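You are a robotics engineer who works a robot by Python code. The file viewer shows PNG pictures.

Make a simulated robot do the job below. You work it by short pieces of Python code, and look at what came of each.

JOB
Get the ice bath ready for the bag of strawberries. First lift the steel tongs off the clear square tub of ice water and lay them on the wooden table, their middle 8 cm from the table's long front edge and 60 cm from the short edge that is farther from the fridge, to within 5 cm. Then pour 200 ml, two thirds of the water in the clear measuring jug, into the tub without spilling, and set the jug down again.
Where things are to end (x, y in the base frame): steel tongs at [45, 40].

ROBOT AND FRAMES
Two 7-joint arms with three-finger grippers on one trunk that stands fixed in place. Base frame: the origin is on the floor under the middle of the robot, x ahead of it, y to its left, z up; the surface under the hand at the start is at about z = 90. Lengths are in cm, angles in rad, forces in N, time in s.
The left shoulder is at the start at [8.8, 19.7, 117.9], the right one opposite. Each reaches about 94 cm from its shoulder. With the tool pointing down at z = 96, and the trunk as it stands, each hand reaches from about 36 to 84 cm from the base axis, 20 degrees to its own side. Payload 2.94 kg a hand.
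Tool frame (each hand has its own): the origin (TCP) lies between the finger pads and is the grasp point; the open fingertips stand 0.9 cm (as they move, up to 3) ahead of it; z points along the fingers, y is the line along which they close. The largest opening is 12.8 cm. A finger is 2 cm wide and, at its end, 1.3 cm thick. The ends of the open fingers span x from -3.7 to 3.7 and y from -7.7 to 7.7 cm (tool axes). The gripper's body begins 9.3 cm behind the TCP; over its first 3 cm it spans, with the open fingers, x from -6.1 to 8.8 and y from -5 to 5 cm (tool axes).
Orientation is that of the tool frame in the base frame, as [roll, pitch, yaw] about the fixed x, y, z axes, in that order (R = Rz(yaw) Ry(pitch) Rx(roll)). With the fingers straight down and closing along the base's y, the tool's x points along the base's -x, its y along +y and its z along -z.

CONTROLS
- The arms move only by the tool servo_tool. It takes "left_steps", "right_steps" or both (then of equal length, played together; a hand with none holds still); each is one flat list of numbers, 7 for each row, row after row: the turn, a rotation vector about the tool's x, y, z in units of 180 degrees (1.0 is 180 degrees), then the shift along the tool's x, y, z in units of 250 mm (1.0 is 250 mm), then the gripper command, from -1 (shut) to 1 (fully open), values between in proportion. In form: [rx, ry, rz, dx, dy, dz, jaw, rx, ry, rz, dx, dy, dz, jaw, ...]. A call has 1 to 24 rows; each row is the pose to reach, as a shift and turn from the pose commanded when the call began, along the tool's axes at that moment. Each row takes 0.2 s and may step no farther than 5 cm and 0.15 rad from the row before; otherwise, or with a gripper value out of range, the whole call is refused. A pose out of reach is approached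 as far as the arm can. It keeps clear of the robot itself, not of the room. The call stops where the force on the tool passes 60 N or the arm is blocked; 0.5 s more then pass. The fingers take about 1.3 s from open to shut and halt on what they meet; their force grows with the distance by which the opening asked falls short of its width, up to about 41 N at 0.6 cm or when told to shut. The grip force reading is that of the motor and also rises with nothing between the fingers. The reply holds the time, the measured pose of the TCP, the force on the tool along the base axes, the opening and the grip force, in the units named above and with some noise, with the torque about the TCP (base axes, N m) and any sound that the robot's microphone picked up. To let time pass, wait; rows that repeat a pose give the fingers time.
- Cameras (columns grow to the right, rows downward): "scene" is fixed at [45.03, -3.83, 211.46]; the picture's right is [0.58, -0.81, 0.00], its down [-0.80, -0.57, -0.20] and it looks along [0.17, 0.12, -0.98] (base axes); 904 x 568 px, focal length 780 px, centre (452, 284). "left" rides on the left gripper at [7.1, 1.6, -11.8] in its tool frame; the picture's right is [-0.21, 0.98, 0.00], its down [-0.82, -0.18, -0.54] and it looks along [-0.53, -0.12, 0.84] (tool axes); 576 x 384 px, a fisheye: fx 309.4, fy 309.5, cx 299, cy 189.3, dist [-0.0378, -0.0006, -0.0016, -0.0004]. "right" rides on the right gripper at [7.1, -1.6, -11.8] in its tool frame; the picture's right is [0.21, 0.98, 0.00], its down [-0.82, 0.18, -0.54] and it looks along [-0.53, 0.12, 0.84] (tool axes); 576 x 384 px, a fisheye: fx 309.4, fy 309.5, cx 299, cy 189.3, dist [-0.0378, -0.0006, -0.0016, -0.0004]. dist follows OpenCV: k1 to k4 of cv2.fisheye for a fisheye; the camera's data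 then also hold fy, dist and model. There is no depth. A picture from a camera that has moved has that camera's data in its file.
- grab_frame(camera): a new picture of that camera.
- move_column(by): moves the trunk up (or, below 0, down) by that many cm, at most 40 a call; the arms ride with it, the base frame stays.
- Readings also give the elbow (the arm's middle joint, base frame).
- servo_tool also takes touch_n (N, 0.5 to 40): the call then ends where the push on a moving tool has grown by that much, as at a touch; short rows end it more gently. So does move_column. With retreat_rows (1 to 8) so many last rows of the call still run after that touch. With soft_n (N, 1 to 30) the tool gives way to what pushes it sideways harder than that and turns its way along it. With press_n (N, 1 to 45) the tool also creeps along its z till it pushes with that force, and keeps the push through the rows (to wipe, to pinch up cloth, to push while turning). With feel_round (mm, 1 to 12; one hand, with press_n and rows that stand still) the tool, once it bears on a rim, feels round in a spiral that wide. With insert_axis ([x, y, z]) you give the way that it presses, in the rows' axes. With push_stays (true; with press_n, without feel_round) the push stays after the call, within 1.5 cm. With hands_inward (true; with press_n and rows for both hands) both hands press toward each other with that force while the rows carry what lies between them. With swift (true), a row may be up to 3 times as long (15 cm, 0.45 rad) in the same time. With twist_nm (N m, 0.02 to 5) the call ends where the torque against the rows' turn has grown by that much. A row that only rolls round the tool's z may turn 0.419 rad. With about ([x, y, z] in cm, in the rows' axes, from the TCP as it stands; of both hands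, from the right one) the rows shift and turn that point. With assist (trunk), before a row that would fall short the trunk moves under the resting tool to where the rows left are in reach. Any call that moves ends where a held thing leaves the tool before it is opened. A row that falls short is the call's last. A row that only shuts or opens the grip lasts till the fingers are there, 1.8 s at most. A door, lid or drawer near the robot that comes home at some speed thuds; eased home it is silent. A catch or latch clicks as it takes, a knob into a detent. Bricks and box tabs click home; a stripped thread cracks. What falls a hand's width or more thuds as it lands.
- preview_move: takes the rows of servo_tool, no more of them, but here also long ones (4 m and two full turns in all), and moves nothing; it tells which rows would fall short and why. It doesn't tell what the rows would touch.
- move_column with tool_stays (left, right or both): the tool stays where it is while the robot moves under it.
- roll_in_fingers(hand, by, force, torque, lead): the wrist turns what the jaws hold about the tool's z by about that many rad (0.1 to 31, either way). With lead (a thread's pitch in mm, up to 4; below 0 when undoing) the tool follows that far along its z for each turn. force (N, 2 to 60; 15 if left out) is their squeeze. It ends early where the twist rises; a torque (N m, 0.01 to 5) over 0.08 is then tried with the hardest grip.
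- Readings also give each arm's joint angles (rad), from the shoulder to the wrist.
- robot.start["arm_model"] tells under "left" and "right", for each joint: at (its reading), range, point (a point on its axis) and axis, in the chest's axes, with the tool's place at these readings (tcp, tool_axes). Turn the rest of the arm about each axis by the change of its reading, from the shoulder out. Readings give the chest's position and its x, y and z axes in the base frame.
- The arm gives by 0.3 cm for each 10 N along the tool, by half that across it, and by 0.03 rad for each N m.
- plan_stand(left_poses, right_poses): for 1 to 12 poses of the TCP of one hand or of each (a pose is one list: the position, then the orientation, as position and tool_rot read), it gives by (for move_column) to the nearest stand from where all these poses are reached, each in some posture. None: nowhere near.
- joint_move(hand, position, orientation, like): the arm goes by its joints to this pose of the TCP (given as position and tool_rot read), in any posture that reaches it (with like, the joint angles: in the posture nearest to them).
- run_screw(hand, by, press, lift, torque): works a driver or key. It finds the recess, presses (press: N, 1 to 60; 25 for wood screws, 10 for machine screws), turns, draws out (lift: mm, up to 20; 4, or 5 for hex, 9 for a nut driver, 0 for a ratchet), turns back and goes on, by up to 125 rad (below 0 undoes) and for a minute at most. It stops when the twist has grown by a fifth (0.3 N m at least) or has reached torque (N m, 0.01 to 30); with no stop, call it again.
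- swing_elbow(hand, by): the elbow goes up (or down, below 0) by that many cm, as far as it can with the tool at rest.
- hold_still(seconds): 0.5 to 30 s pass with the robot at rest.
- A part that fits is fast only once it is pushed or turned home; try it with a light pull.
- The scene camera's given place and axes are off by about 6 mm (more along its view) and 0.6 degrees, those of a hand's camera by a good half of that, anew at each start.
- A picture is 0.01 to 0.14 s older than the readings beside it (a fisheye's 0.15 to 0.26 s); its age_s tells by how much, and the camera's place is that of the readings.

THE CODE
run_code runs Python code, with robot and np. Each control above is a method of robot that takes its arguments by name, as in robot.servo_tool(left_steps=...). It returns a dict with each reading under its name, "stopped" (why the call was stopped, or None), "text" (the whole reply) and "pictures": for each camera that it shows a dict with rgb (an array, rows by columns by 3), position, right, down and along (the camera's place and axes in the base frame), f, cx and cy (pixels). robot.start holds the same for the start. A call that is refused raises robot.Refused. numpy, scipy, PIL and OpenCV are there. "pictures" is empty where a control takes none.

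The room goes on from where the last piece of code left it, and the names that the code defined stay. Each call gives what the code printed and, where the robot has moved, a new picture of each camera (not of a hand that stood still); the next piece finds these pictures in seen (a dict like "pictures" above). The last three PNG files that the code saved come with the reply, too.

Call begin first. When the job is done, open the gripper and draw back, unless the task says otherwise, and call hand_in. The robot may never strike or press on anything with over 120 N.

Request:
begin()

```text
The code runs in /workdir/runs/start0.
time_s: 0.0
left_position: [32.76, 25.12, 135.09]
left_tool_rot: [-3.141, 0.001, -3.14]
left_ft_force: [0.0, -0.2, 0.9]
left_torque: [0.0, -0.03, -0.01]
left_grip_width: 12.79
left_gripper_force: 0.1
left_joint angles: [0.665, 2.278, 0.695, 1.827, -0.599, 2.011, -2.257]
left_elbow: [12.79, 46.8, 142.26]
right_position: [41.36, -0.6, 142.12]
right_tool_rot: [-3.141, -0.001, -3.142]
right_ft_force: [0.2, 0.4, 0.1]
right_torque: [0.02, 0.01, -0.02]
right_grip_width: 12.8
right_gripper_force: 0.0
right_joint angles: [2.955, 0.949, -1.447, 1.414, -0.719, 2.011, -1.85]
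right_elbow: [31.14, -28.47, 149.49]
trunk travel left (down, up): [-40.0, 14.7]
chest position: [5.55, -0.06, 119.19]
chest axes: [[0.8757, -0.0002, -0.4829], [0.0002, 1.0, 0.0], [0.4829, -0.0001, 0.8757]]
at 0 s; pictures: scene, right, left
```

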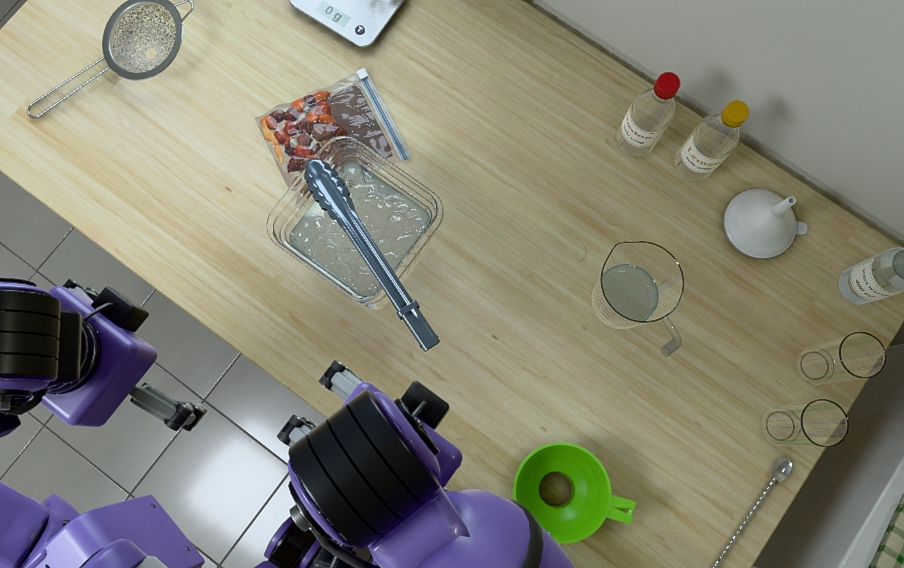

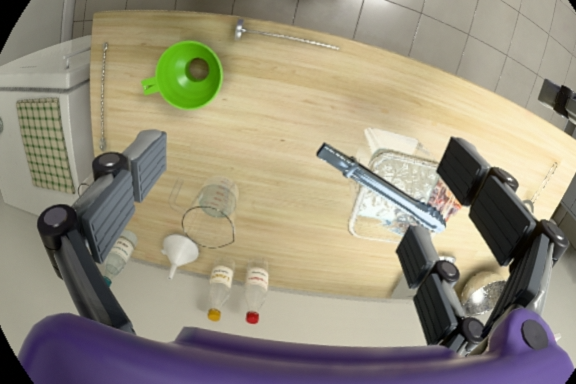

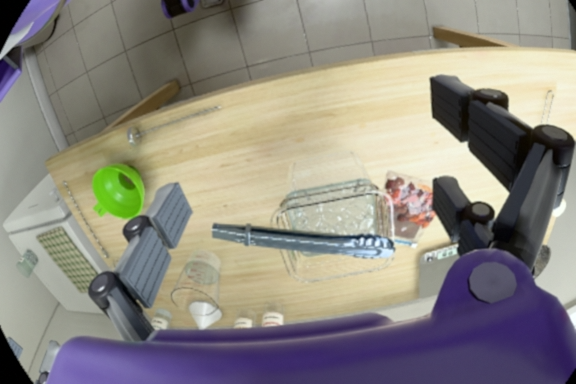

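```python
import numpy as np, cv2
from PIL import Image
s=robot.start
for k,v in s.items():
    if k!='pictures': print(k, v if k!='text' else '')
for k,p in s['pictures'].items():
    print(k,{a:(b if a!='rgb' else b.shape) for a,b in p.items()})
def crop(img,box,sc,name):
    x0,y0,x1,y1=box
    im=Image.fromarray(img[y0:y1,x0:x1]).resize((int((x1-x0)*sc),int((y1-y0)*sc)),Image.BICUBIC)
    im.save(name)
sc=s['pictures']['scene']['rgb']
crop(sc,(230,50,480,370),3.5,'a.png')
crop(sc,(560,210,720,380),6,'b.png')
```

```text
stopped None
text 
time_s 0.0
left_position [32.76, 25.12, 135.09]
left_tool_rot [-3.141, 0.001, -3.14]
left_ft_force [0.0, -0.2, 0.9]
left_torque [0.0, -0.03, -0.01]
left_grip_width 12.79
left_gripper_force 0.1
left_joint angles [0.665, 2.278, 0.695, 1.827, -0.599, 2.011, -2.257]
left_elbow [12.79, 46.8, 142.26]
right_position [41.36, -0.6, 142.12]
right_tool_rot [-3.141, -0.001, -3.142]
right_ft_force [0.2, 0.4, 0.1]
right_torque [0.02, 0.01, -0.02]
right_grip_width 12.8
right_gripper_force 0.0
right_joint angles [2.955, 0.949, -1.447, 1.414, -0.719, 2.011, -1.85]
right_elbow [31.14, -28.47, 149.49]
trunk travel left (down, up) [-40.0, 14.7]
chest position [5.55, -0.06, 119.19]
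chest axes [[0.8757, -0.0002, -0.4829], [0.0002, 1.0, 0.0], [0.4829, -0.0001, 0.8757]]
arm_model {'left': {'at': [0.66427, 2.27748, 0.69464, 1.82684, -0.59778, 2.00992, -2.25654], 'range': [[-1.15192, 2.96706], [-0.40143, 2.56563], [-2.56563, 2.56563], [0.03491, 2.51327], [-2.86234, 2.86234], [-2.00713, 2.00713], [-3.00197, 3.00197]], 'point': [[2.0, 12.56, 0.0], [3.33, 19.72, 0.44], [0.67, 28.3, 6.65], [-4.79, 46.69, 23.71], [-2.15, 41.12, 33.06], [4.62, 25.11, 47.89], [7.28, 25.11, 43.08]], 'axis': [[0.0, -0.9553, -0.2955], [0.7873, -0.1822, 0.589], [0.2439, -0.7853, -0.569], [0.939, 0.338, -0.0639], [-0.2964, 0.7006, -0.6491], [0.6779, 0.6331, 0.3738], [-0.483, 0.0001, 0.8756]], 'slides': [False, False, False, False, False, False, False], 'tcp': [16.12, 25.11, 27.05], 'tool_axes': [[-0.8756, 0.0002, -0.483], [0.0002, 1.0, 0.0], [0.483, -0.0001, -0.8756]]}, 'right': {'at': [2.95537, 0.94998, -1.44688, 1.41319, -0.71838, 2.00992, -1.84987], 'range': [[-1.15192, 2.96706], [-0.40143, 2.56563], [-2.56563, 2.56563], [0.03491, 2.51327], [-2.86234, 2.86234], [-2.00713, 2.00713], [-3.00197, 3.00197]], 'point': [[2.0, -12.56, 0.0], [2.4, -18.6, 4.08], [4.01, -22.38, 14.2], [7.73, -28.3, 38.9], [8.33, -20.48, 46.89], [8.63, -0.6, 58.16], [11.28, -0.6, 53.34]], 'axis': [[0.0, -0.9553, 0.2955], [0.9827, -0.0547, -0.1768], [0.1473, -0.347, 0.9262], [-0.989, -0.0615, 0.1343], [0.0129, 0.8698, 0.4932], [-0.8414, 0.2759, -0.4646], [0.4835, 0.0004, -0.8754]], 'slides': [False, False, False, False, False, False, False], 'tcp': [20.13, -0.6, 37.33], 'tool_axes': [[-0.8754, 0.0004, -0.4835], [0.0002, 1.0, 0.0005], [0.4835, 0.0004, -0.8754]]}}
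scene {'position': array([ 45.03,  -3.83, 211.46]), 'right': array([ 0.5815, -0.8135,  0.    ]), 'down': array([-0.7964, -0.5693, -0.2043]), 'along': array([ 0.1662,  0.1188, -0.9789]), 'f': 780.3, 'cx': 452.0, 'cy': 284.0, 'age_s': 0.032, 'rgb': (568, 904, 3)}
right {'position': array([ 34.32,  -1.91, 153.92]), 'right': array([-0.2145,  0.9767,  0.001 ]), 'down': array([0.8212, 0.1798, 0.5415]), 'along': array([ 0.5287,  0.1169, -0.8407]), 'f': 309.4, 'cx': 299.0, 'cy': 189.3, 'fy': 309.5, 'dist': array([-0.0378, -0.0006, -0.0016, -0.0004]), 'model': 'fisheye', 'age_s': 0.211, 'rgb': (384, 576, 3)}
left {'position': array([ 25.85,  26.65, 146.82]), 'right': array([2.155e-01, 9.765e-01, 7.000e-04]), 'down': array([ 0.8218, -0.1818,  0.54  ]), 'along': array([ 0.5274, -0.1157, -0.8417]), 'f': 309.4, 'cx': 299.0, 'cy': 189.3, 'fy': 309.5, 'dist': array([-0.0378, -0.0006, -0.0016, -0.0004]), 'model': 'fisheye', 'age_s': 0.241, 'rgb': (384, 576, 3)}
at 0 s; pictures: a.png, b.png
```

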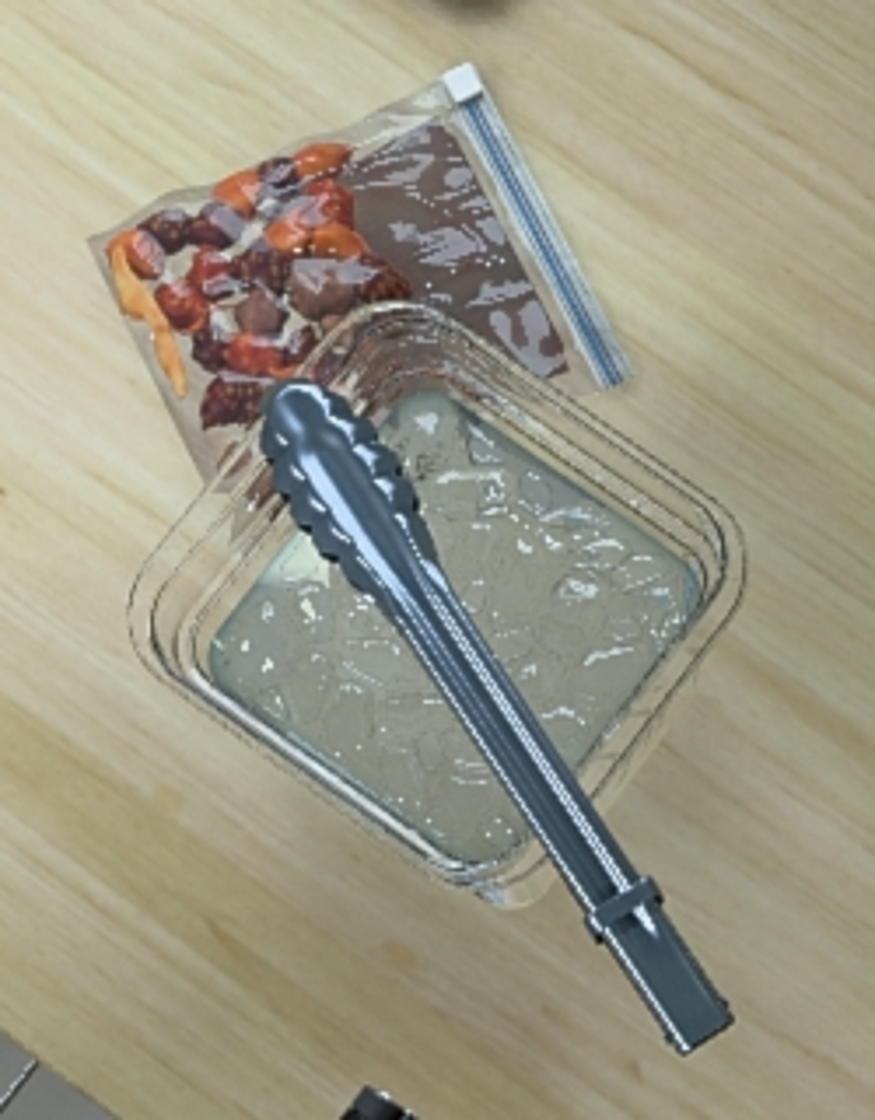

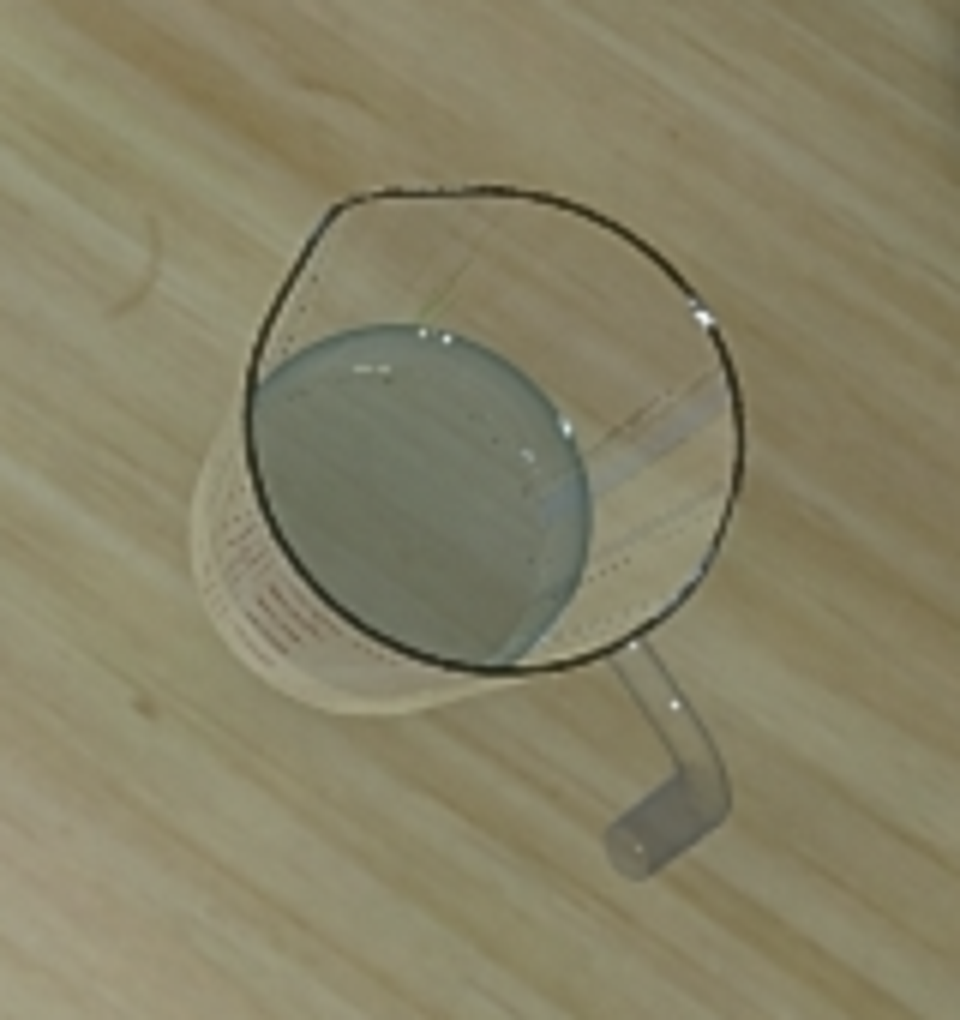

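```python
from scipy.spatial.transform import Rotation as Rot, Slerp
from scipy.optimize import least_squares
def ray(p,u,v):
    x=(u-p['cx'])/p['f']; y=(v-p['cy'])/p.get('fy',p['f'])
    if p.get('model')=='fisheye':
        td=np.hypot(x,y); k=p['dist']; t=td
        for _ in range(20):
            t=td/(1+k[0]*t**2+k[1]*t**4+k[2]*t**6+k[3]*t**8)
        d=np.array([x/max(td,1e-9)*np.sin(t),y/max(td,1e-9)*np.sin(t),np.cos(t)])
    else: d=np.array([x,y,1.])
    w=d[0]*np.array(p['right'])+d[1]*np.array(p['down'])+d[2]*np.array(p['along'])
    return np.array(p['position'],float),w/np.linalg.norm(w)
def proj(p,X):
    X=np.atleast_2d(np.array(X,float))-np.array(p['position'])
    x=X@p['right'];y=X@p['down'];z=X@p['along']
    if p.get('model')=='fisheye':
        r=np.hypot(x,y);t=np.arctan2(r,z);k=p['dist']
        td=t*(1+k[0]*t**2+k[1]*t**4+k[2]*t**6+k[3]*t**8)
        a=x/np.maximum(r,1e-9)*td;b=y/np.maximum(r,1e-9)*td
    else: a=x/z;b=y/z
    return np.stack([p['cx']+p['f']*a,p['cy']+p.get('fy',p['f'])*b],1)
def onz(p,u,v,z):
    o,d=ray(p,u,v); return o+d*(z-o[2])/d[2]
def tri(obs):
    A=np.zeros((3,3));b=np.zeros(3);L=[]
    for p,u,v in obs:
        o,d=ray(p,u,v);M=np.eye(3)-np.outer(d,d);A+=M;b+=M@o;L.append((o,M))
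    X=np.linalg.solve(A,b)
    return X.round(2),[round(float(np.linalg.norm(M@(X-o))),2) for o,M in L]
P0=s['pictures']
crop(P0['right']['rgb'],(290,110,480,260),5,'a.png')
crop(P0['left']['rgb'],(190,140,440,300),4,'b.png')
crop(P0['right']['rgb'],(150,160,270,270),7,'c.png')
```

```text
at 0 s; pictures: a.png, b.png, c.png
```

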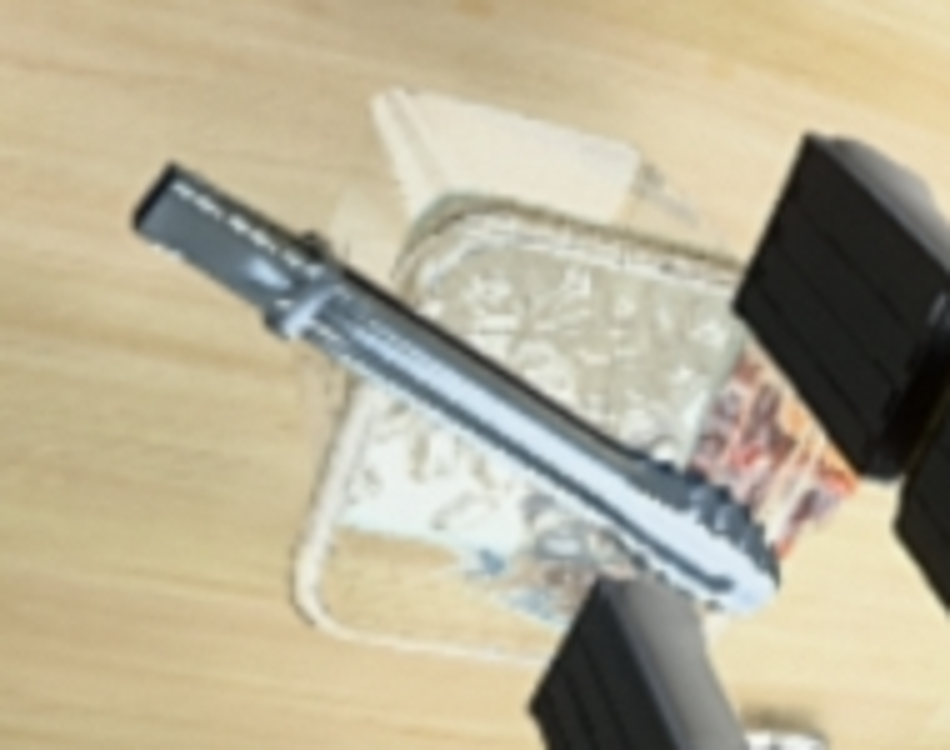

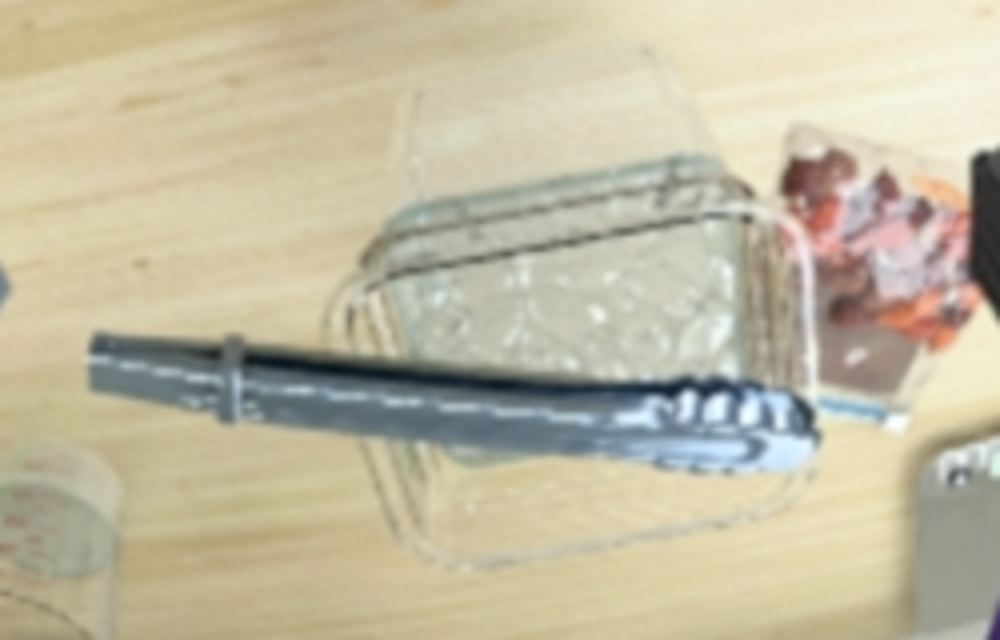

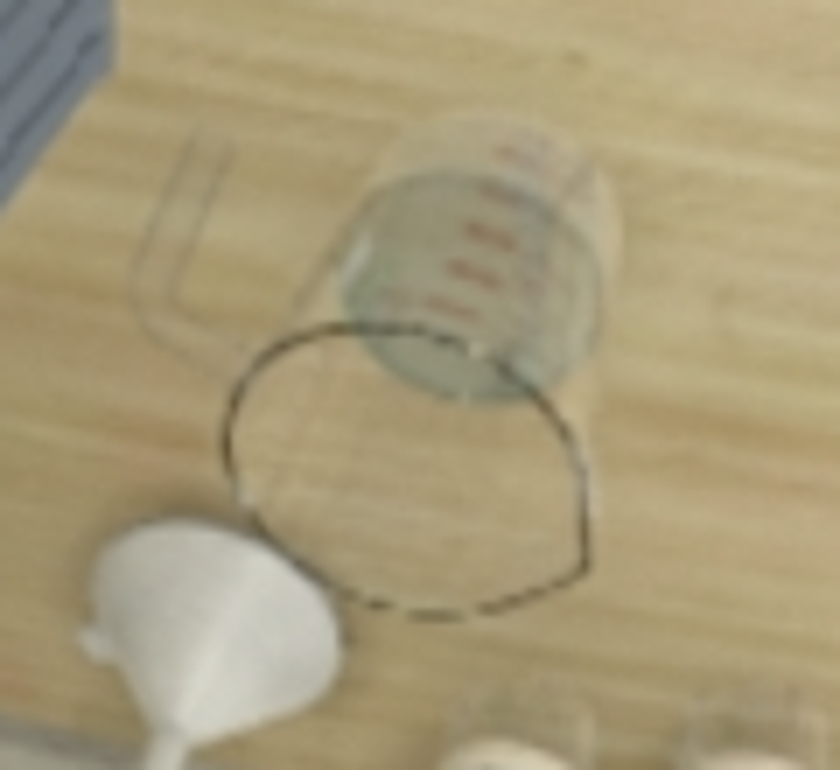

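```python
S,Rr,L=P0['scene'],P0['right'],P0['left']
sa=lambda x,y:(S,230+x/3.5,50+y/3.5)
sb=lambda x,y:(S,560+x/6,210+y/6)
ra=lambda x,y:(Rr,290+x/5,110+y/5)
lb=lambda x,y:(L,190+x/4,140+y/4)
rc=lambda x,y:(Rr,150+x/7,160+y/7)
print('hinge near',tri([sa(683,1052),ra(175,180),lb(90,355)]))
print('hinge far',tri([sa(735,1020),ra(137,232),lb(90,388)]))
print('ring',tri([sa(625,905),ra(305,310),lb(232,392)]))
print('tip',tri([sa(285,382),ra(775,595),lb(820,440)]))
print('spout',tri([sb(340,205),rc(588,570)]))
print('slider',tri([sa(460,80),lb(895,420)]))
print('red cap',tri([(S,667,84),(Rr,252,319)]))
print('handle end',tri([sb(632,850),rc(212,145)]))
print('funnel hole',tri([(S,556,489),(Rr,197,69)]))
for uv in [(0,172),(325,415),(530,0),(904,245),(752,568),(825,447)]:
    print(uv,onz(S,*uv,90).round(1))
for uv in [(93,12),(200,11),(400,55),(570,130),(91,150)]:
    print('R',uv,onz(Rr,*uv,90).round(1))
for uv in [(46,160),(200,95),(400,55),(570,50)]:
    print('L',uv,onz(L,*uv,90).round(1))
print(proj(S,[45,40,90]))
```

```text
hinge near (array([ 53.13,   6.36, 110.06]), [0.23, 0.09, 0.15])
hinge far (array([ 55.19,   5.55, 109.78]), [0.24, 0.24, 0.09])
ring (array([ 56.35,  11.51, 110.16]), [0.34, 0.4, 0.21])
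tip (array([ 65.1 ,  35.02, 109.75]), [0.57, 0.49, 0.2])
spout (array([ 81.29,  -6.24, 104.96]), [0.21, 0.21])
slider (array([86.96, 45.28, 88.29]), [0.12, 0.12])
red cap (array([102.99,   0.74, 110.23]), [0.14, 0.14])
handle end (array([ 75.01, -21.63,  94.94]), [0.09, 0.09])
funnel hole (array([ 48.91, -20.02,  92.32]), [0.16, 0.16])
(0, 172) [37.8 82.1 90. ]
(325, 415) [37.6 14.8 90. ]
(530, 0) [114.1  29.   90. ]
(904, 245) [113.1 -44.5  90. ]
(752, 568) [ 56.6 -50.1  90. ]
(825, 447) [ 78.1 -50.1  90. ]
R (93, 12) [ 36.8 -50.4  90. ]
R (200, 11) [ 36.5 -22.1  90. ]
R (400, 55) [37.1 20.6 90. ]
R (570, 130) [35.2 84.3 90. ]
R (91, 150) [ 74.2 -51.3  90. ]
L (46, 160) [ 36.9 -47.4  90. ]
L (200, 95) [36.   4.7 90. ]
L (400, 55) [36.4 43.7 90. ]
L (570, 50) [35.9 93.2 90. ]
[[227.6975367  283.28163529]]
at 0 s; pictures: none, as the robot has not moved
```

```python
rimS=[(130,610),(135,585),(150,560),(200,498),(340,325),(365,307),(400,300),(440,310),(560,382),(700,480),(735,515),(746,560),(735,605),(700,650),(620,750),(500,880),(460,885),(420,868),(300,790),(170,695),(140,660)]
rimL=[(325,330),(340,290),(385,272),(550,240),(720,210),(765,205),(800,228),(812,290),(815,440),(795,495),(750,522),(600,550),(480,570),(430,562),(400,535),(360,445)]
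for z in [107,108,109]:
    print(z)
    print(np.array([onz(*sa(*q),z)[:2] for q in rimS]).round(1).tolist())
    print(np.array([onz(*lb(*q),z)[:2] for q in rimL]).round(1).tolist())
print('strainer handle',onz(S,30,112,91))
print('tub bottom', onz(*ra(375,95),90),onz(*ra(640,150),90),onz(*lb(415,92),90),onz(*lb(645,48),90))
state={}
def upd(r):
    for k,v in r.items():
        if k not in('pictures','text'): state[k]=v
    return r
upd(s)
def pose(h):
    return np.array(state[h+'_position'],float),Rot.from_euler('xyz',state[h+'_tool_rot'])
def RZY(z,y):
    z=np.array(z,float);z/=np.linalg.norm(z);y=np.array(y,float);y-=z*(y@z);y/=np.linalg.norm(y)
    return Rot.from_matrix(np.stack([np.cross(y,z),y,z],1))
jaw={'left':1.0,'right':1.0}
def rows_for(p0,R0,poses,j):
    out=[]
    for i,(p,R) in enumerate(poses):
        jj=j[i] if hasattr(j,'__len__') else j
        out+=list((R0.inv()*R).as_rotvec()/np.pi)+list(R0.inv().apply(p-p0)/25)+[jj]
    return [float(x) for x in out]
def interp(p0,R0,p1,R1,step=3.,ast=0.1,smooth=True):
    d=np.linalg.norm(p1-p0);rv=(R0.inv()*R1).as_rotvec();a=np.linalg.norm(rv)
    n=max(1,int(np.ceil(max(d/step,a/ast)*(1.5 if smooth else 1))))
    ts=np.arange(1,n+1)/n
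    if smooth: ts=3*ts**2-2*ts**3
    return [(p0+(p1-p0)*t,R0*Rot.from_rotvec(rv*t)) for t in ts]
def show(h):
    print(h,'t',state['time_s'],'p',state[h+'_position'],'r',state[h+'_tool_rot'],'F',state[h+'_ft_force'],'T',state[h+'_torque'],'w',state[h+'_grip_width'],'gf',state[h+'_gripper_force'],'q',state[h+'_joint angles'],'elb',state[h+'_elbow'],'stop',state['stopped'])
def move(h,p1=None,R1=None,j=None,step=4.,ast=0.14,smooth=True,**kw):
    p0,R0=pose(h)
    p1=p0 if p1 is None else np.array(p1,float); R1=R0 if R1 is None else R1
    if j is not None: jaw[h]=j
    ps=interp(p0,R0,p1,R1,step,ast,smooth)
    while ps:
        ch,ps=ps[:24],ps[24:]
        r=upd(getattr(robot,'servo_tool')(**{h+'_steps':rows_for(p0,R0,ch,jaw[h])},**kw))
        if r['stopped']: print('STOP',r['text']);break
        p0,R0=ch[-1]
    show(h); return r
def prev(h,poses):
    p0,R0=pose(h)
    r=robot.preview_move(**{h+'_steps':rows_for(p0,R0,[(np.array(p,float),R) for p,R in poses],jaw[h])})
    print(r['text'])
u=np.array([65.1-54.2,35-6.0,0]);u/=np.linalg.norm(u);print(u)
# left: tool x along +u or -u
for sg in (1,-1):
    y=np.cross([0,0,-1],sg*u); Rg=RZY([0,0,-1],y); print(sg,Rg.as_matrix().round(2))
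    prev('left',[([59.6,20.5,125],Rg),([59.6,20.5,109],Rg),([45,40,115],RZY([0,0,-1],[sg,0,0])),([45,40,92],RZY([0,0,-1],[sg,0,0]))])
```

```text
107
[[54.7, 34.7], [55.6, 35.2], [56.8, 35.3], [60.0, 35.3], [69.1, 35.2], [70.3, 34.8], [71.4, 33.9], [72.0, 32.3], [72.3, 26.5], [72.3, 19.4], [71.9, 17.4], [70.6, 16.0], [68.9, 15.3], [66.6, 15.3], [61.4, 15.5], [54.5, 16.2], [53.5, 17.3], [53.1, 19.0], [52.8, 24.7], [52.9, 31.2], [53.3, 33.1]]
[[56.2, 15.3], [54.3, 16.4], [53.8, 18.4], [53.7, 25.1], [53.8, 31.9], [54.0, 33.8], [55.4, 35.1], [58.7, 35.5], [67.7, 35.5], [71.2, 34.4], [72.5, 32.1], [72.6, 24.6], [72.7, 18.6], [71.5, 16.3], [69.2, 15.3], [62.9, 15.0]]
108
[[54.6, 34.3], [55.5, 34.8], [56.7, 34.9], [59.9, 34.9], [68.9, 34.8], [70.1, 34.5], [71.1, 33.5], [71.7, 31.9], [72.1, 26.2], [72.0, 19.2], [71.6, 17.2], [70.4, 15.8], [68.6, 15.1], [66.3, 15.1], [61.3, 15.3], [54.4, 16.0], [53.4, 17.1], [53.0, 18.8], [52.8, 24.4], [52.8, 30.9], [53.3, 32.7]]
[[55.4, 15.6], [53.6, 16.7], [53.1, 18.6], [53.0, 25.2], [53.1, 31.8], [53.3, 33.6], [54.7, 34.9], [57.9, 35.3], [66.6, 35.2], [70.1, 34.2], [71.4, 32.0], [71.4, 24.7], [71.5, 18.8], [70.4, 16.6], [68.1, 15.6], [62.0, 15.3]]
109
[[54.5, 33.9], [55.4, 34.4], [56.6, 34.6], [59.7, 34.5], [68.7, 34.5], [69.8, 34.1], [70.9, 33.1], [71.5, 31.6], [71.8, 25.9], [71.7, 19.0], [71.4, 17.0], [70.1, 15.6], [68.4, 14.9], [66.1, 14.9], [61.1, 15.1], [54.3, 15.8], [53.3, 16.9], [52.9, 18.6], [52.7, 24.2], [52.8, 30.6], [53.2, 32.4]]
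[[54.7, 15.9], [52.9, 17.0], [52.4, 18.8], [52.3, 25.2], [52.4, 31.7], [52.5, 33.4], [53.9, 34.7], [57.0, 35.1], [65.6, 35.0], [68.9, 34.0], [70.2, 31.8], [70.2, 24.7], [70.3, 19.0], [69.2, 16.8], [67.0, 15.9], [61.1, 15.6]]
strainer handle [48.54672692 84.43114606 91.        ]
tub bottom [55.61665457 18.00597755 90.        ] [54.91204865 31.5542187  90.        ] [54.88989286 19.17253814 90.        ] [54.87782231 31.29235183 90.        ]
[0.35183081 0.93606361 0.        ]
1 [[ 0.35  0.94  0.  ]
 [ 0.94 -0.35  0.  ]
 [ 0.    0.   -1.  ]]
left hand would fall short: row 1, 2, 3, 4 (row 1: joint 6, 7 at its end (1 is at the shoulder); short by 17.1 cm and 1.152 rad; another posture of the arm reaches the last pose; with assist the robot looks for a place from which the rows are in reach)
-1 [[-0.35 -0.94  0.  ]
 [-0.94  0.35  0.  ]
 [-0.    0.   -1.  ]]
left hand would fall short: row 1 (row 1: joint 2 at its end (1 is at the shoulder); short by 1.4 cm and 0.052 rad; another posture of the arm reaches the last pose; with assist the robot looks for a place from which the rows are in reach)
at 0 s; pictures: scene
```

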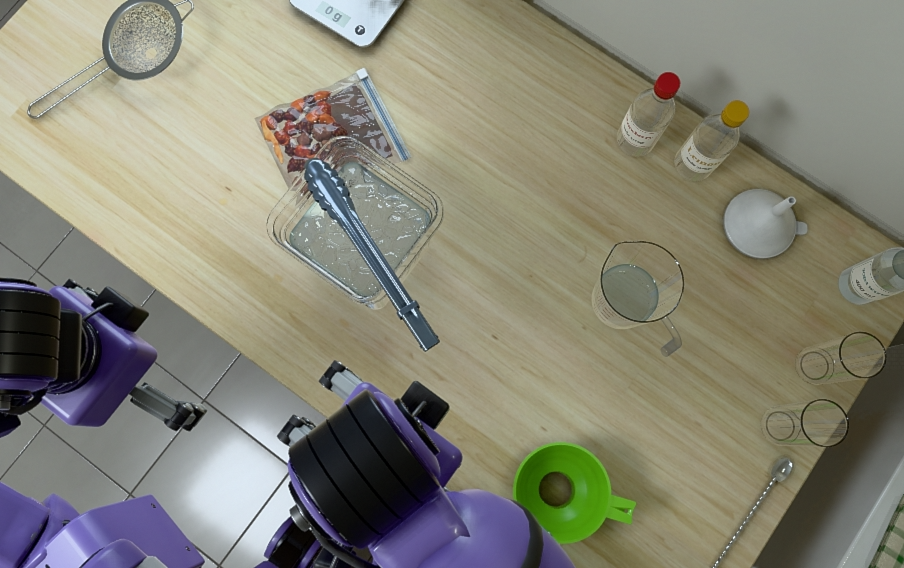

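```python
Rd=RZY([0,0,-1],[0,1,0])
prev('right',[([56,-20,128],Rd)])
r=move('right',[56,-20,128],Rd)
Rg=RZY([0,0,-1],np.cross([0,0,-1],-u))
prev('left',[([60.2,21.9,120],Rg),([60.2,21.9,109],Rg)])
```

```text
every row is in reach
right t 2.7 p [55.93, -20.03, 127.97] r [3.14, -0.001, -3.142] F [0.1, 0.5, -1.7] T [-0.05, 0.01, 0.02] w 12.8 gf 0.1 q [2.623, 1.314, -1.539, 1.515, -1.061, 1.904, -2.323] elb [32.7, -41.05, 139.37] stop None
every row is in reach
at 3 s; pictures: scene, right
```

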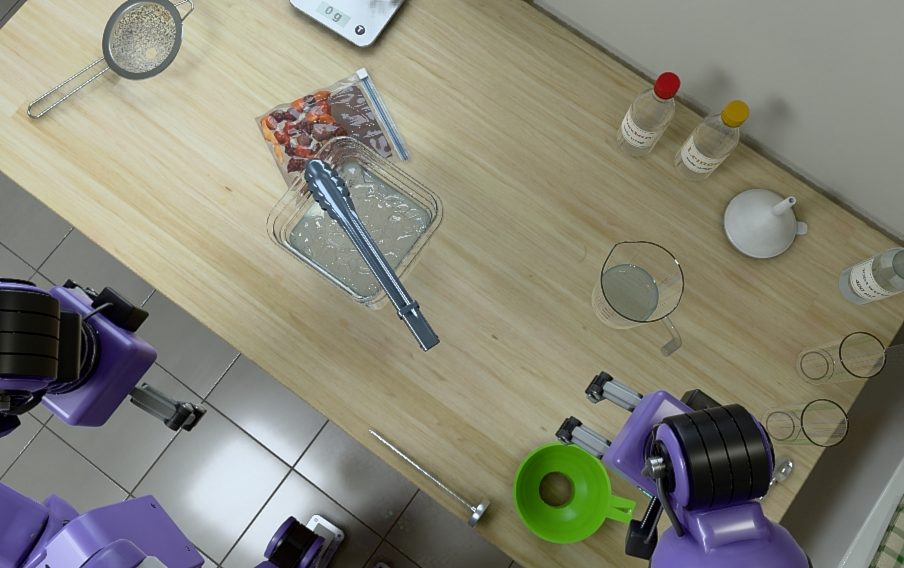

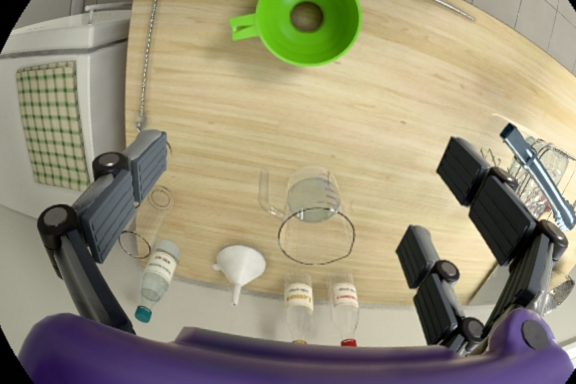

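```python
P1=dict(seen)
r=move('left',[60.2,21.9,120],Rg,j=-0.2)
print(r['text'])
```

```text
left t 5.8 p [60.11, 21.8, 120.02] r [3.141, 0.004, -1.934] F [0.0, 0.2, -0.1] T [0.0, -0.01, 0.02] w 5.15 gf 0.0 q [-0.436, 2.562, 1.204, 1.321, -0.993, 1.672, -1.342] elb [31.29, 37.9, 138.7] stop None
time_s: 5.8
left_position: [60.11, 21.8, 120.02]
left_tool_rot: [3.141, 0.004, -1.934]
left_ft_force: [0.0, 0.2, -0.1]
left_torque: [0.0, -0.01, 0.02]
left_grip_width: 5.15
left_gripper_force: 0.0
left_joint angles: [-0.436, 2.562, 1.204, 1.321, -0.993, 1.672, -1.342]
left_elbow: [31.29, 37.9, 138.7]
right_position: [55.93, -20.02, 127.96]
right_tool_rot: [-3.141, 0.001, -3.142]
right_ft_force: [-0.1, 0.1, 1.2]
right_torque: [-0.02, 0.01, 0.0]
right_grip_width: 12.8
right_gripper_force: 0.0
right_joint angles: [2.623, 1.314, -1.539, 1.517, -1.061, 1.904, -2.323]
right_elbow: [32.7, -41.05, 139.37]
left joints allow a turn about the tool's z of: [1.745, -4.189]
trunk travel left (down, up): [-40.0, 14.7]
chest position: [5.54, -0.06, 119.2]
chest axes: [[0.8758, 0.0, -0.4828], [0.0, 1.0, 0.0], [0.4828, 0.0, 0.8758]]
at 6 s; pictures: scene, left
```

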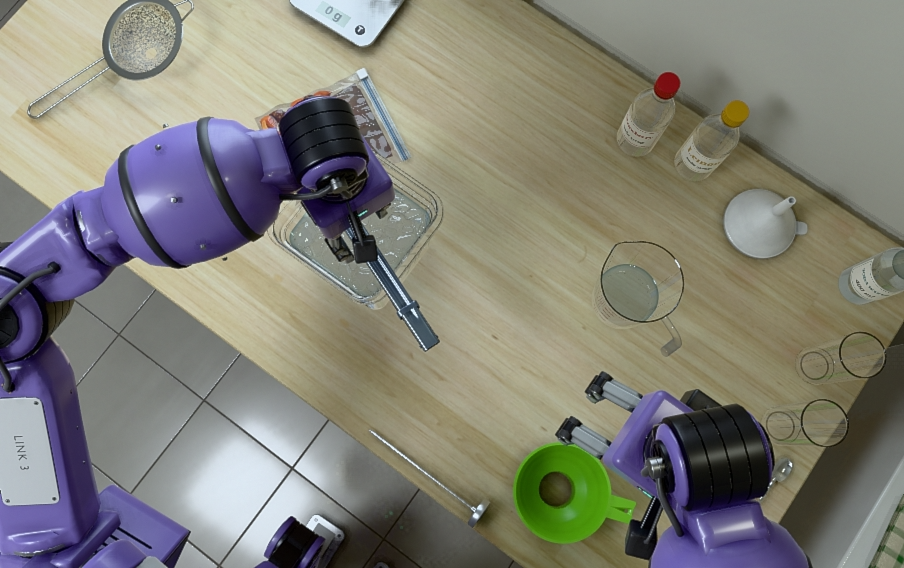

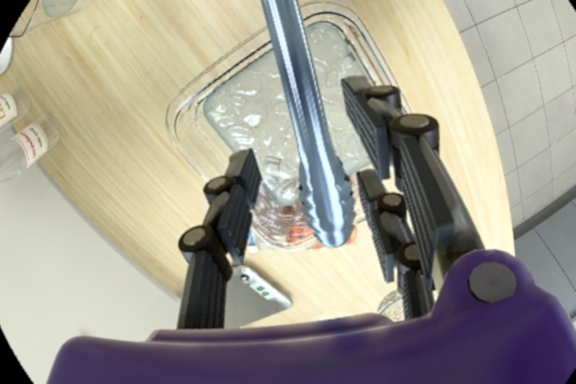

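```python
P2=dict(seen);L2=P2['left']
def overlay(p,pts,name,sc=2,box=None,lines=()):
    img=p['rgb'];box=box or (0,0,img.shape[1],img.shape[0])
    x0,y0,x1,y1=box
    im=np.array(Image.fromarray(img[y0:y1,x0:x1]).resize((int((x1-x0)*sc),int((y1-y0)*sc)),Image.BICUBIC))
    if len(pts):
      for q in proj(p,pts):
        if np.all(np.abs(q)<5000): cv2.circle(im,(int((q[0]-x0)*sc),int((q[1]-y0)*sc)),2,(255,0,0),-1)
    Image.fromarray(im).save(name)
H=np.array([54.2,6.0,110])
overlay(L2,[H+u*k for k in range(0,32)],'a.png',3.5,(160,0,440,270))
print(tri([sa(285,382),ra(775,595),lb(820,440),(L2,334,247)]))
for z in (108,109,110):
  print(z,[onz(L2,*q,z).round(1).tolist() for q in [(262,0),(300,0),(292,110),(323,110),(334,247)]])
```

```text
(array([ 64.95,  34.97, 109.89]), [0.64, 0.42, 0.2, 0.2])
108 [[57.8, 13.3, 108.0], [55.5, 14.8, 108.0], [60.9, 21.9, 108.0], [58.8, 23.3, 108.0], [65.5, 36.7, 108.0]]
109 [[57.7, 13.4, 109.0], [55.6, 14.9, 109.0], [60.7, 21.7, 109.0], [58.7, 23.0, 109.0], [65.1, 35.8, 109.0]]
110 [[57.7, 13.5, 110.0], [55.6, 14.9, 110.0], [60.5, 21.4, 110.0], [58.6, 22.7, 110.0], [64.7, 34.9, 110.0]]
at 6 s; pictures: a.png
```

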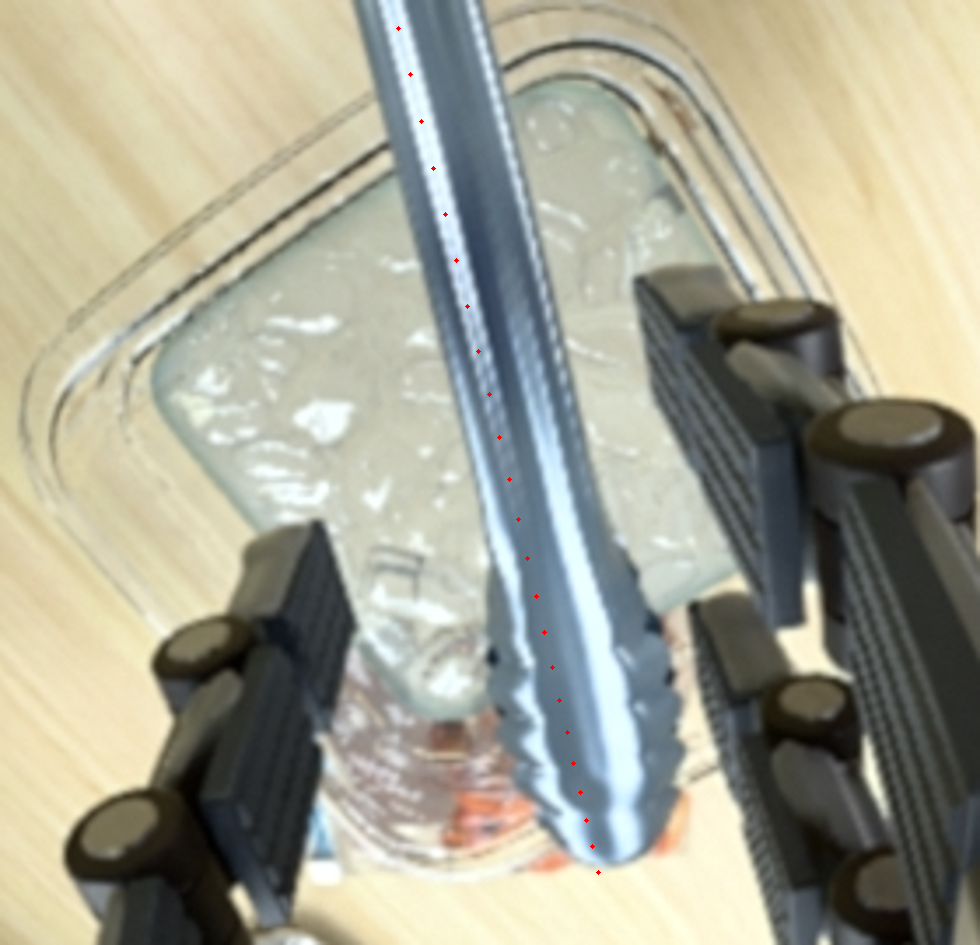

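```python
def tool_plane(p,h,u_,v_,yv,ps=None):
    p0,R0=ps or pose(h);o,d=ray(p,u_,v_);o=R0.inv().apply(o-p0);d=R0.inv().apply(d)
    return (o+d*(yv-o[1])/d[1]).round(2)
for q,yv in [((320,520),-2.575),((355,625),-2.575),((638,278),2.575),((650,385),2.575)]:
    print(tool_plane(L2,'left',160+q[0]/3.5,q[1]/3.5,yv))
u=np.array([0.36,0.933,0]);u/=np.linalg.norm(u)
Rg=RZY([0,0,-1],np.cross([0,0,-1],-u))
r=move('left',[59.5,21.8,115],Rg,j=-0.62)
r=upd(robot.hold_still(seconds=2));show('left');show('right')
p=robot.grab_frame(camera='left')['pictures']['left']
overlay(p,[],'a.png',3.5,(160,0,440,270))
```

```text
[ 0.68 -2.58  3.37]
[-1.31 -2.58  3.45]
[4.12 2.58 0.38]
[2.48 2.58 1.29]
left t 6.7 p [59.67, 21.8, 114.91] r [3.14, -0.003, -1.936] F [-0.5, -0.4, -0.7] T [0.01, 0.0, 0.03] w 2.45 gf 0.0 q [-0.478, 2.525, 1.166, 1.436, -1.007, 1.555, -1.309] elb [31.36, 39.67, 137.6] stop None
left t 8.7 p [59.69, 21.82, 114.94] r [3.141, -0.007, -1.935] F [-0.3, 0.4, 0.0] T [0.0, 0.0, 0.01] w 2.45 gf 0.2 q [-0.478, 2.525, 1.166, 1.436, -1.007, 1.555, -1.309] elb [31.13, 39.09, 137.44] stop None
right t 8.7 p [55.94, -20.01, 127.95] r [-3.141, -0.001, -3.142] F [0.5, 0.6, -0.1] T [-0.03, 0.0, 0.0] w 12.8 gf 0.0 q [2.623, 1.314, -1.539, 1.517, -1.061, 1.904, -2.323] elb [32.7, -41.05, 139.37] stop None
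at 9 s; pictures: scene, left, a.png
```

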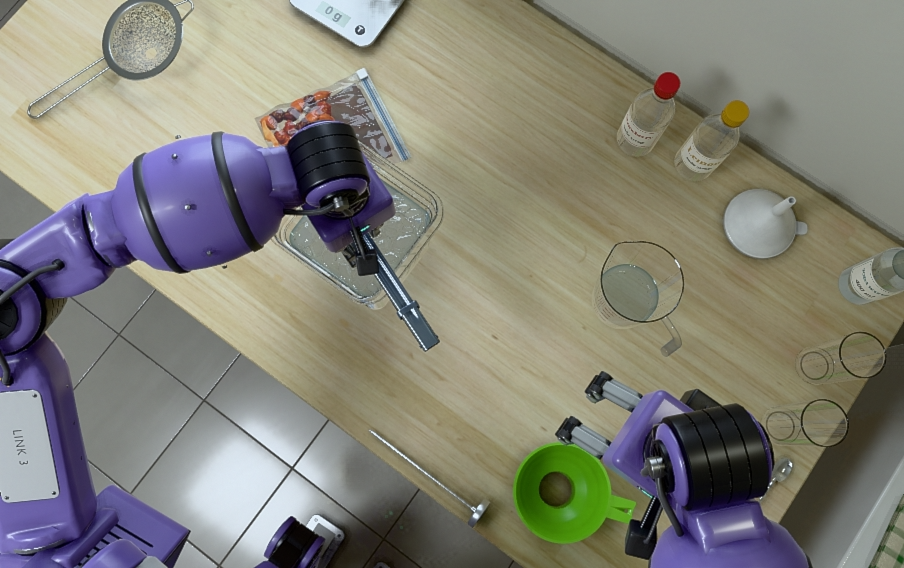

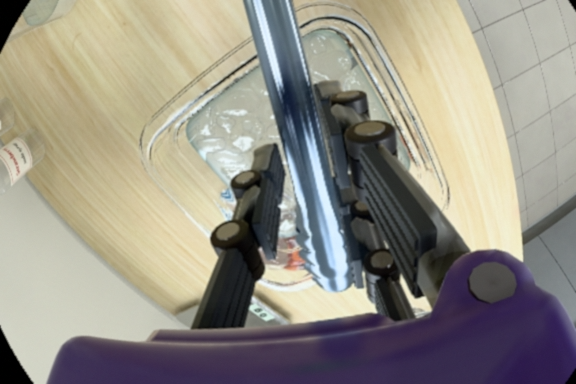

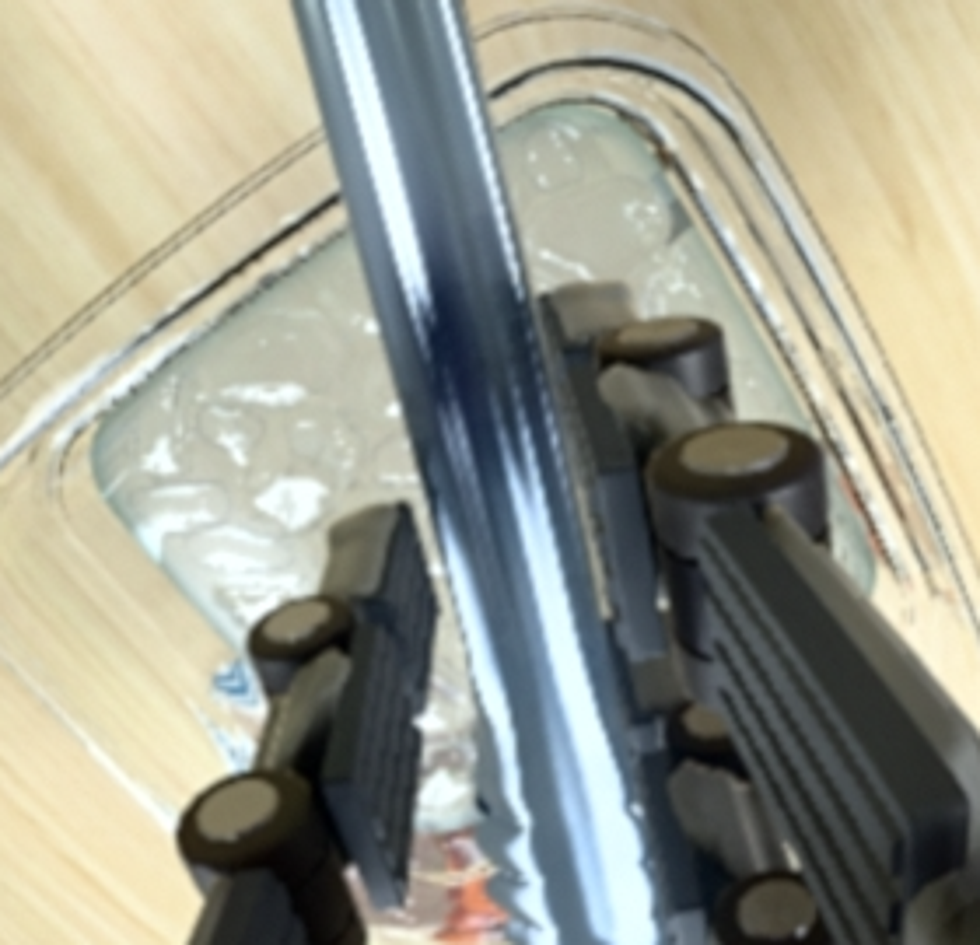

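```python
L3=p
def tool_planex(p,h,u_,v_,xv,ps=None):
    p0,R0=ps or pose(h);o,d=ray(p,u_,v_);o=R0.inv().apply(o-p0);d=R0.inv().apply(d)
    return (o+d*(xv-o[0])/d[0]).round(2)
for q,xv in [((405,502),1),((437,605),-1),((541,298),3.7)]:
    print(tool_planex(L3,'left',160+q[0]/3.5,q[1]/3.5,xv))
print(tri([sa(285,382),ra(775,595),lb(820,440),(L2,334,247),(L3,337,291)]))
for z in (109,109.5,110):
  print(z,[onz(L3,160+q[0]/3.5,q[1]/3.5,z).round(1).tolist() for q in [(293,0),(463,0),(425,470),(565,430)]])
```

```text
[ 1.   -1.11  2.74]
[-1.   -1.12  3.09]
[3.7  1.46 2.37]
(array([ 64.81,  34.93, 110.03]), [0.71, 0.36, 0.22, 0.11, 0.26])
109 [[57.8, 13.1, 109.0], [55.6, 14.7, 109.0], [60.7, 21.2, 109.0], [58.2, 21.9, 109.0]]
109.5 [[57.7, 13.2, 109.5], [55.6, 14.7, 109.5], [60.6, 21.0, 109.5], [58.2, 21.7, 109.5]]
110 [[57.6, 13.2, 110.0], [55.6, 14.7, 110.0], [60.4, 20.9, 110.0], [58.1, 21.6, 110.0]]
at 9 s; pictures: none, as the robot has not moved
```

```python
def grip(h,j,n=3):
    jaw[h]=j
    r=upd(robot.servo_tool(**{h+'_steps':[0,0,0,0,0,0,j]*n}));show(h);return r
grip('left',-0.3,2)
r=move('left',[59.55,21.8,110.8],Rg,step=1.0,touch_n=4)
p=robot.grab_frame(camera='left')['pictures']['left']
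overlay(p,[],'a.png',3.5,(160,0,440,270))
```

```text
left t 9.9 p [59.69, 21.82, 114.94] r [3.141, -0.007, -1.935] F [-0.2, 0.2, 0.2] T [-0.02, 0.0, -0.01] w 4.42 gf 0.0 q [-0.478, 2.525, 1.166, 1.436, -1.007, 1.555, -1.309] elb [31.13, 39.09, 137.44] stop None
left t 12.1 p [59.43, 21.78, 110.67] r [3.141, 0.001, -1.941] F [0.1, 0.1, -0.2] T [-0.02, 0.03, 0.0] w 4.42 gf 0.1 q [-0.524, 2.505, 1.148, 1.517, -1.044, 1.468, -1.281] elb [31.34, 40.16, 136.09] stop None
at 12 s; pictures: scene, left, a.png
```

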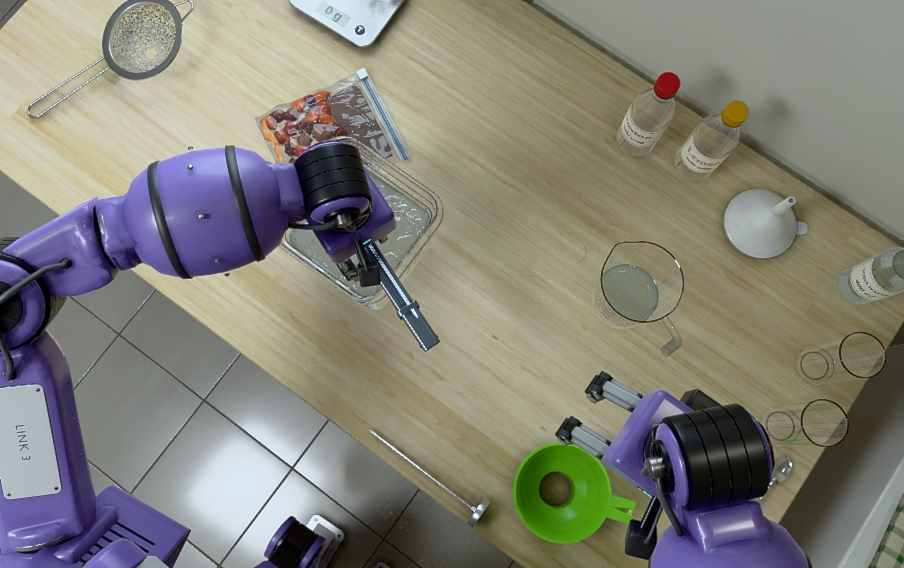

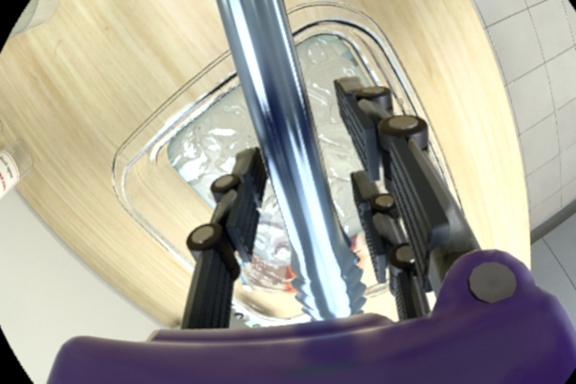

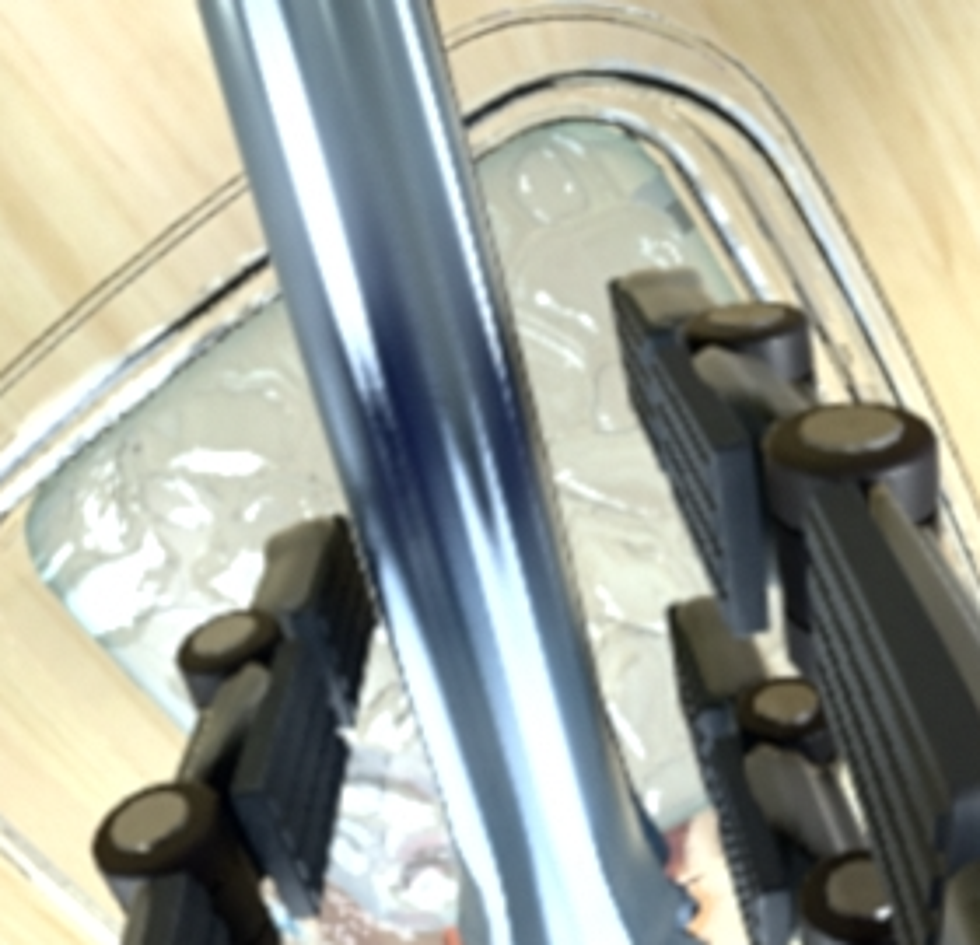

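```python
r=move('left',[59.6,21.75,110.7],Rg,step=1.0)
grip('left',-0.55,1)
r=grip('left',-1,4)
if 1.5<state['left_grip_width']<3.2:
    p0,_=pose('left')
    r=move('left',p0+[0,0,3],None,step=1.0)
    r=upd(robot.hold_still(seconds=1));show('left')
```

```text
left t 12.5 p [59.65, 21.7, 110.79] r [3.141, 0.001, -1.941] F [0.9, -0.1, -0.1] T [-0.03, 0.0, -0.03] w 4.42 gf 0.0 q [-0.525, 2.508, 1.148, 1.511, -1.044, 1.468, -1.285] elb [31.23, 40.37, 136.34] stop None
left t 13.3 p [59.66, 21.69, 110.78] r [3.141, 0.001, -1.941] F [1.9, -0.1, 0.6] T [0.01, 0.0, 0.03] w 2.84 gf 0.2 q [-0.525, 2.508, 1.148, 1.51, -1.044, 1.468, -1.285] elb [31.23, 40.37, 136.34] stop None
left t 14.5 p [59.65, 21.69, 110.78] r [3.141, -0.001, -1.941] F [0.7, -0.1, -0.2] T [-0.04, -0.03, 0.0] w 2.65 gf 41.0 q [-0.525, 2.508, 1.148, 1.51, -1.044, 1.468, -1.285] elb [31.23, 40.37, 136.34] stop None
left t 16.0 p [59.67, 21.89, 113.74] r [3.141, 0.001, -1.941] F [1.0, -0.5, -2.2] T [0.03, -0.02, 0.04] w 2.65 gf 41.0 q [-0.482, 2.519, 1.154, 1.466, -1.018, 1.527, -1.302] elb [31.03, 39.73, 137.24] stop None
left t 17.0 p [59.68, 21.88, 113.79] r [3.141, 0.001, -1.941] F [-0.1, -0.2, -2.1] T [-0.01, -0.01, 0.01] w 2.65 gf 40.7 q [-0.48, 2.519, 1.154, 1.466, -1.018, 1.529, -1.302] elb [31.03, 39.73, 137.24] stop None
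at 17 s; pictures: scene, left
```

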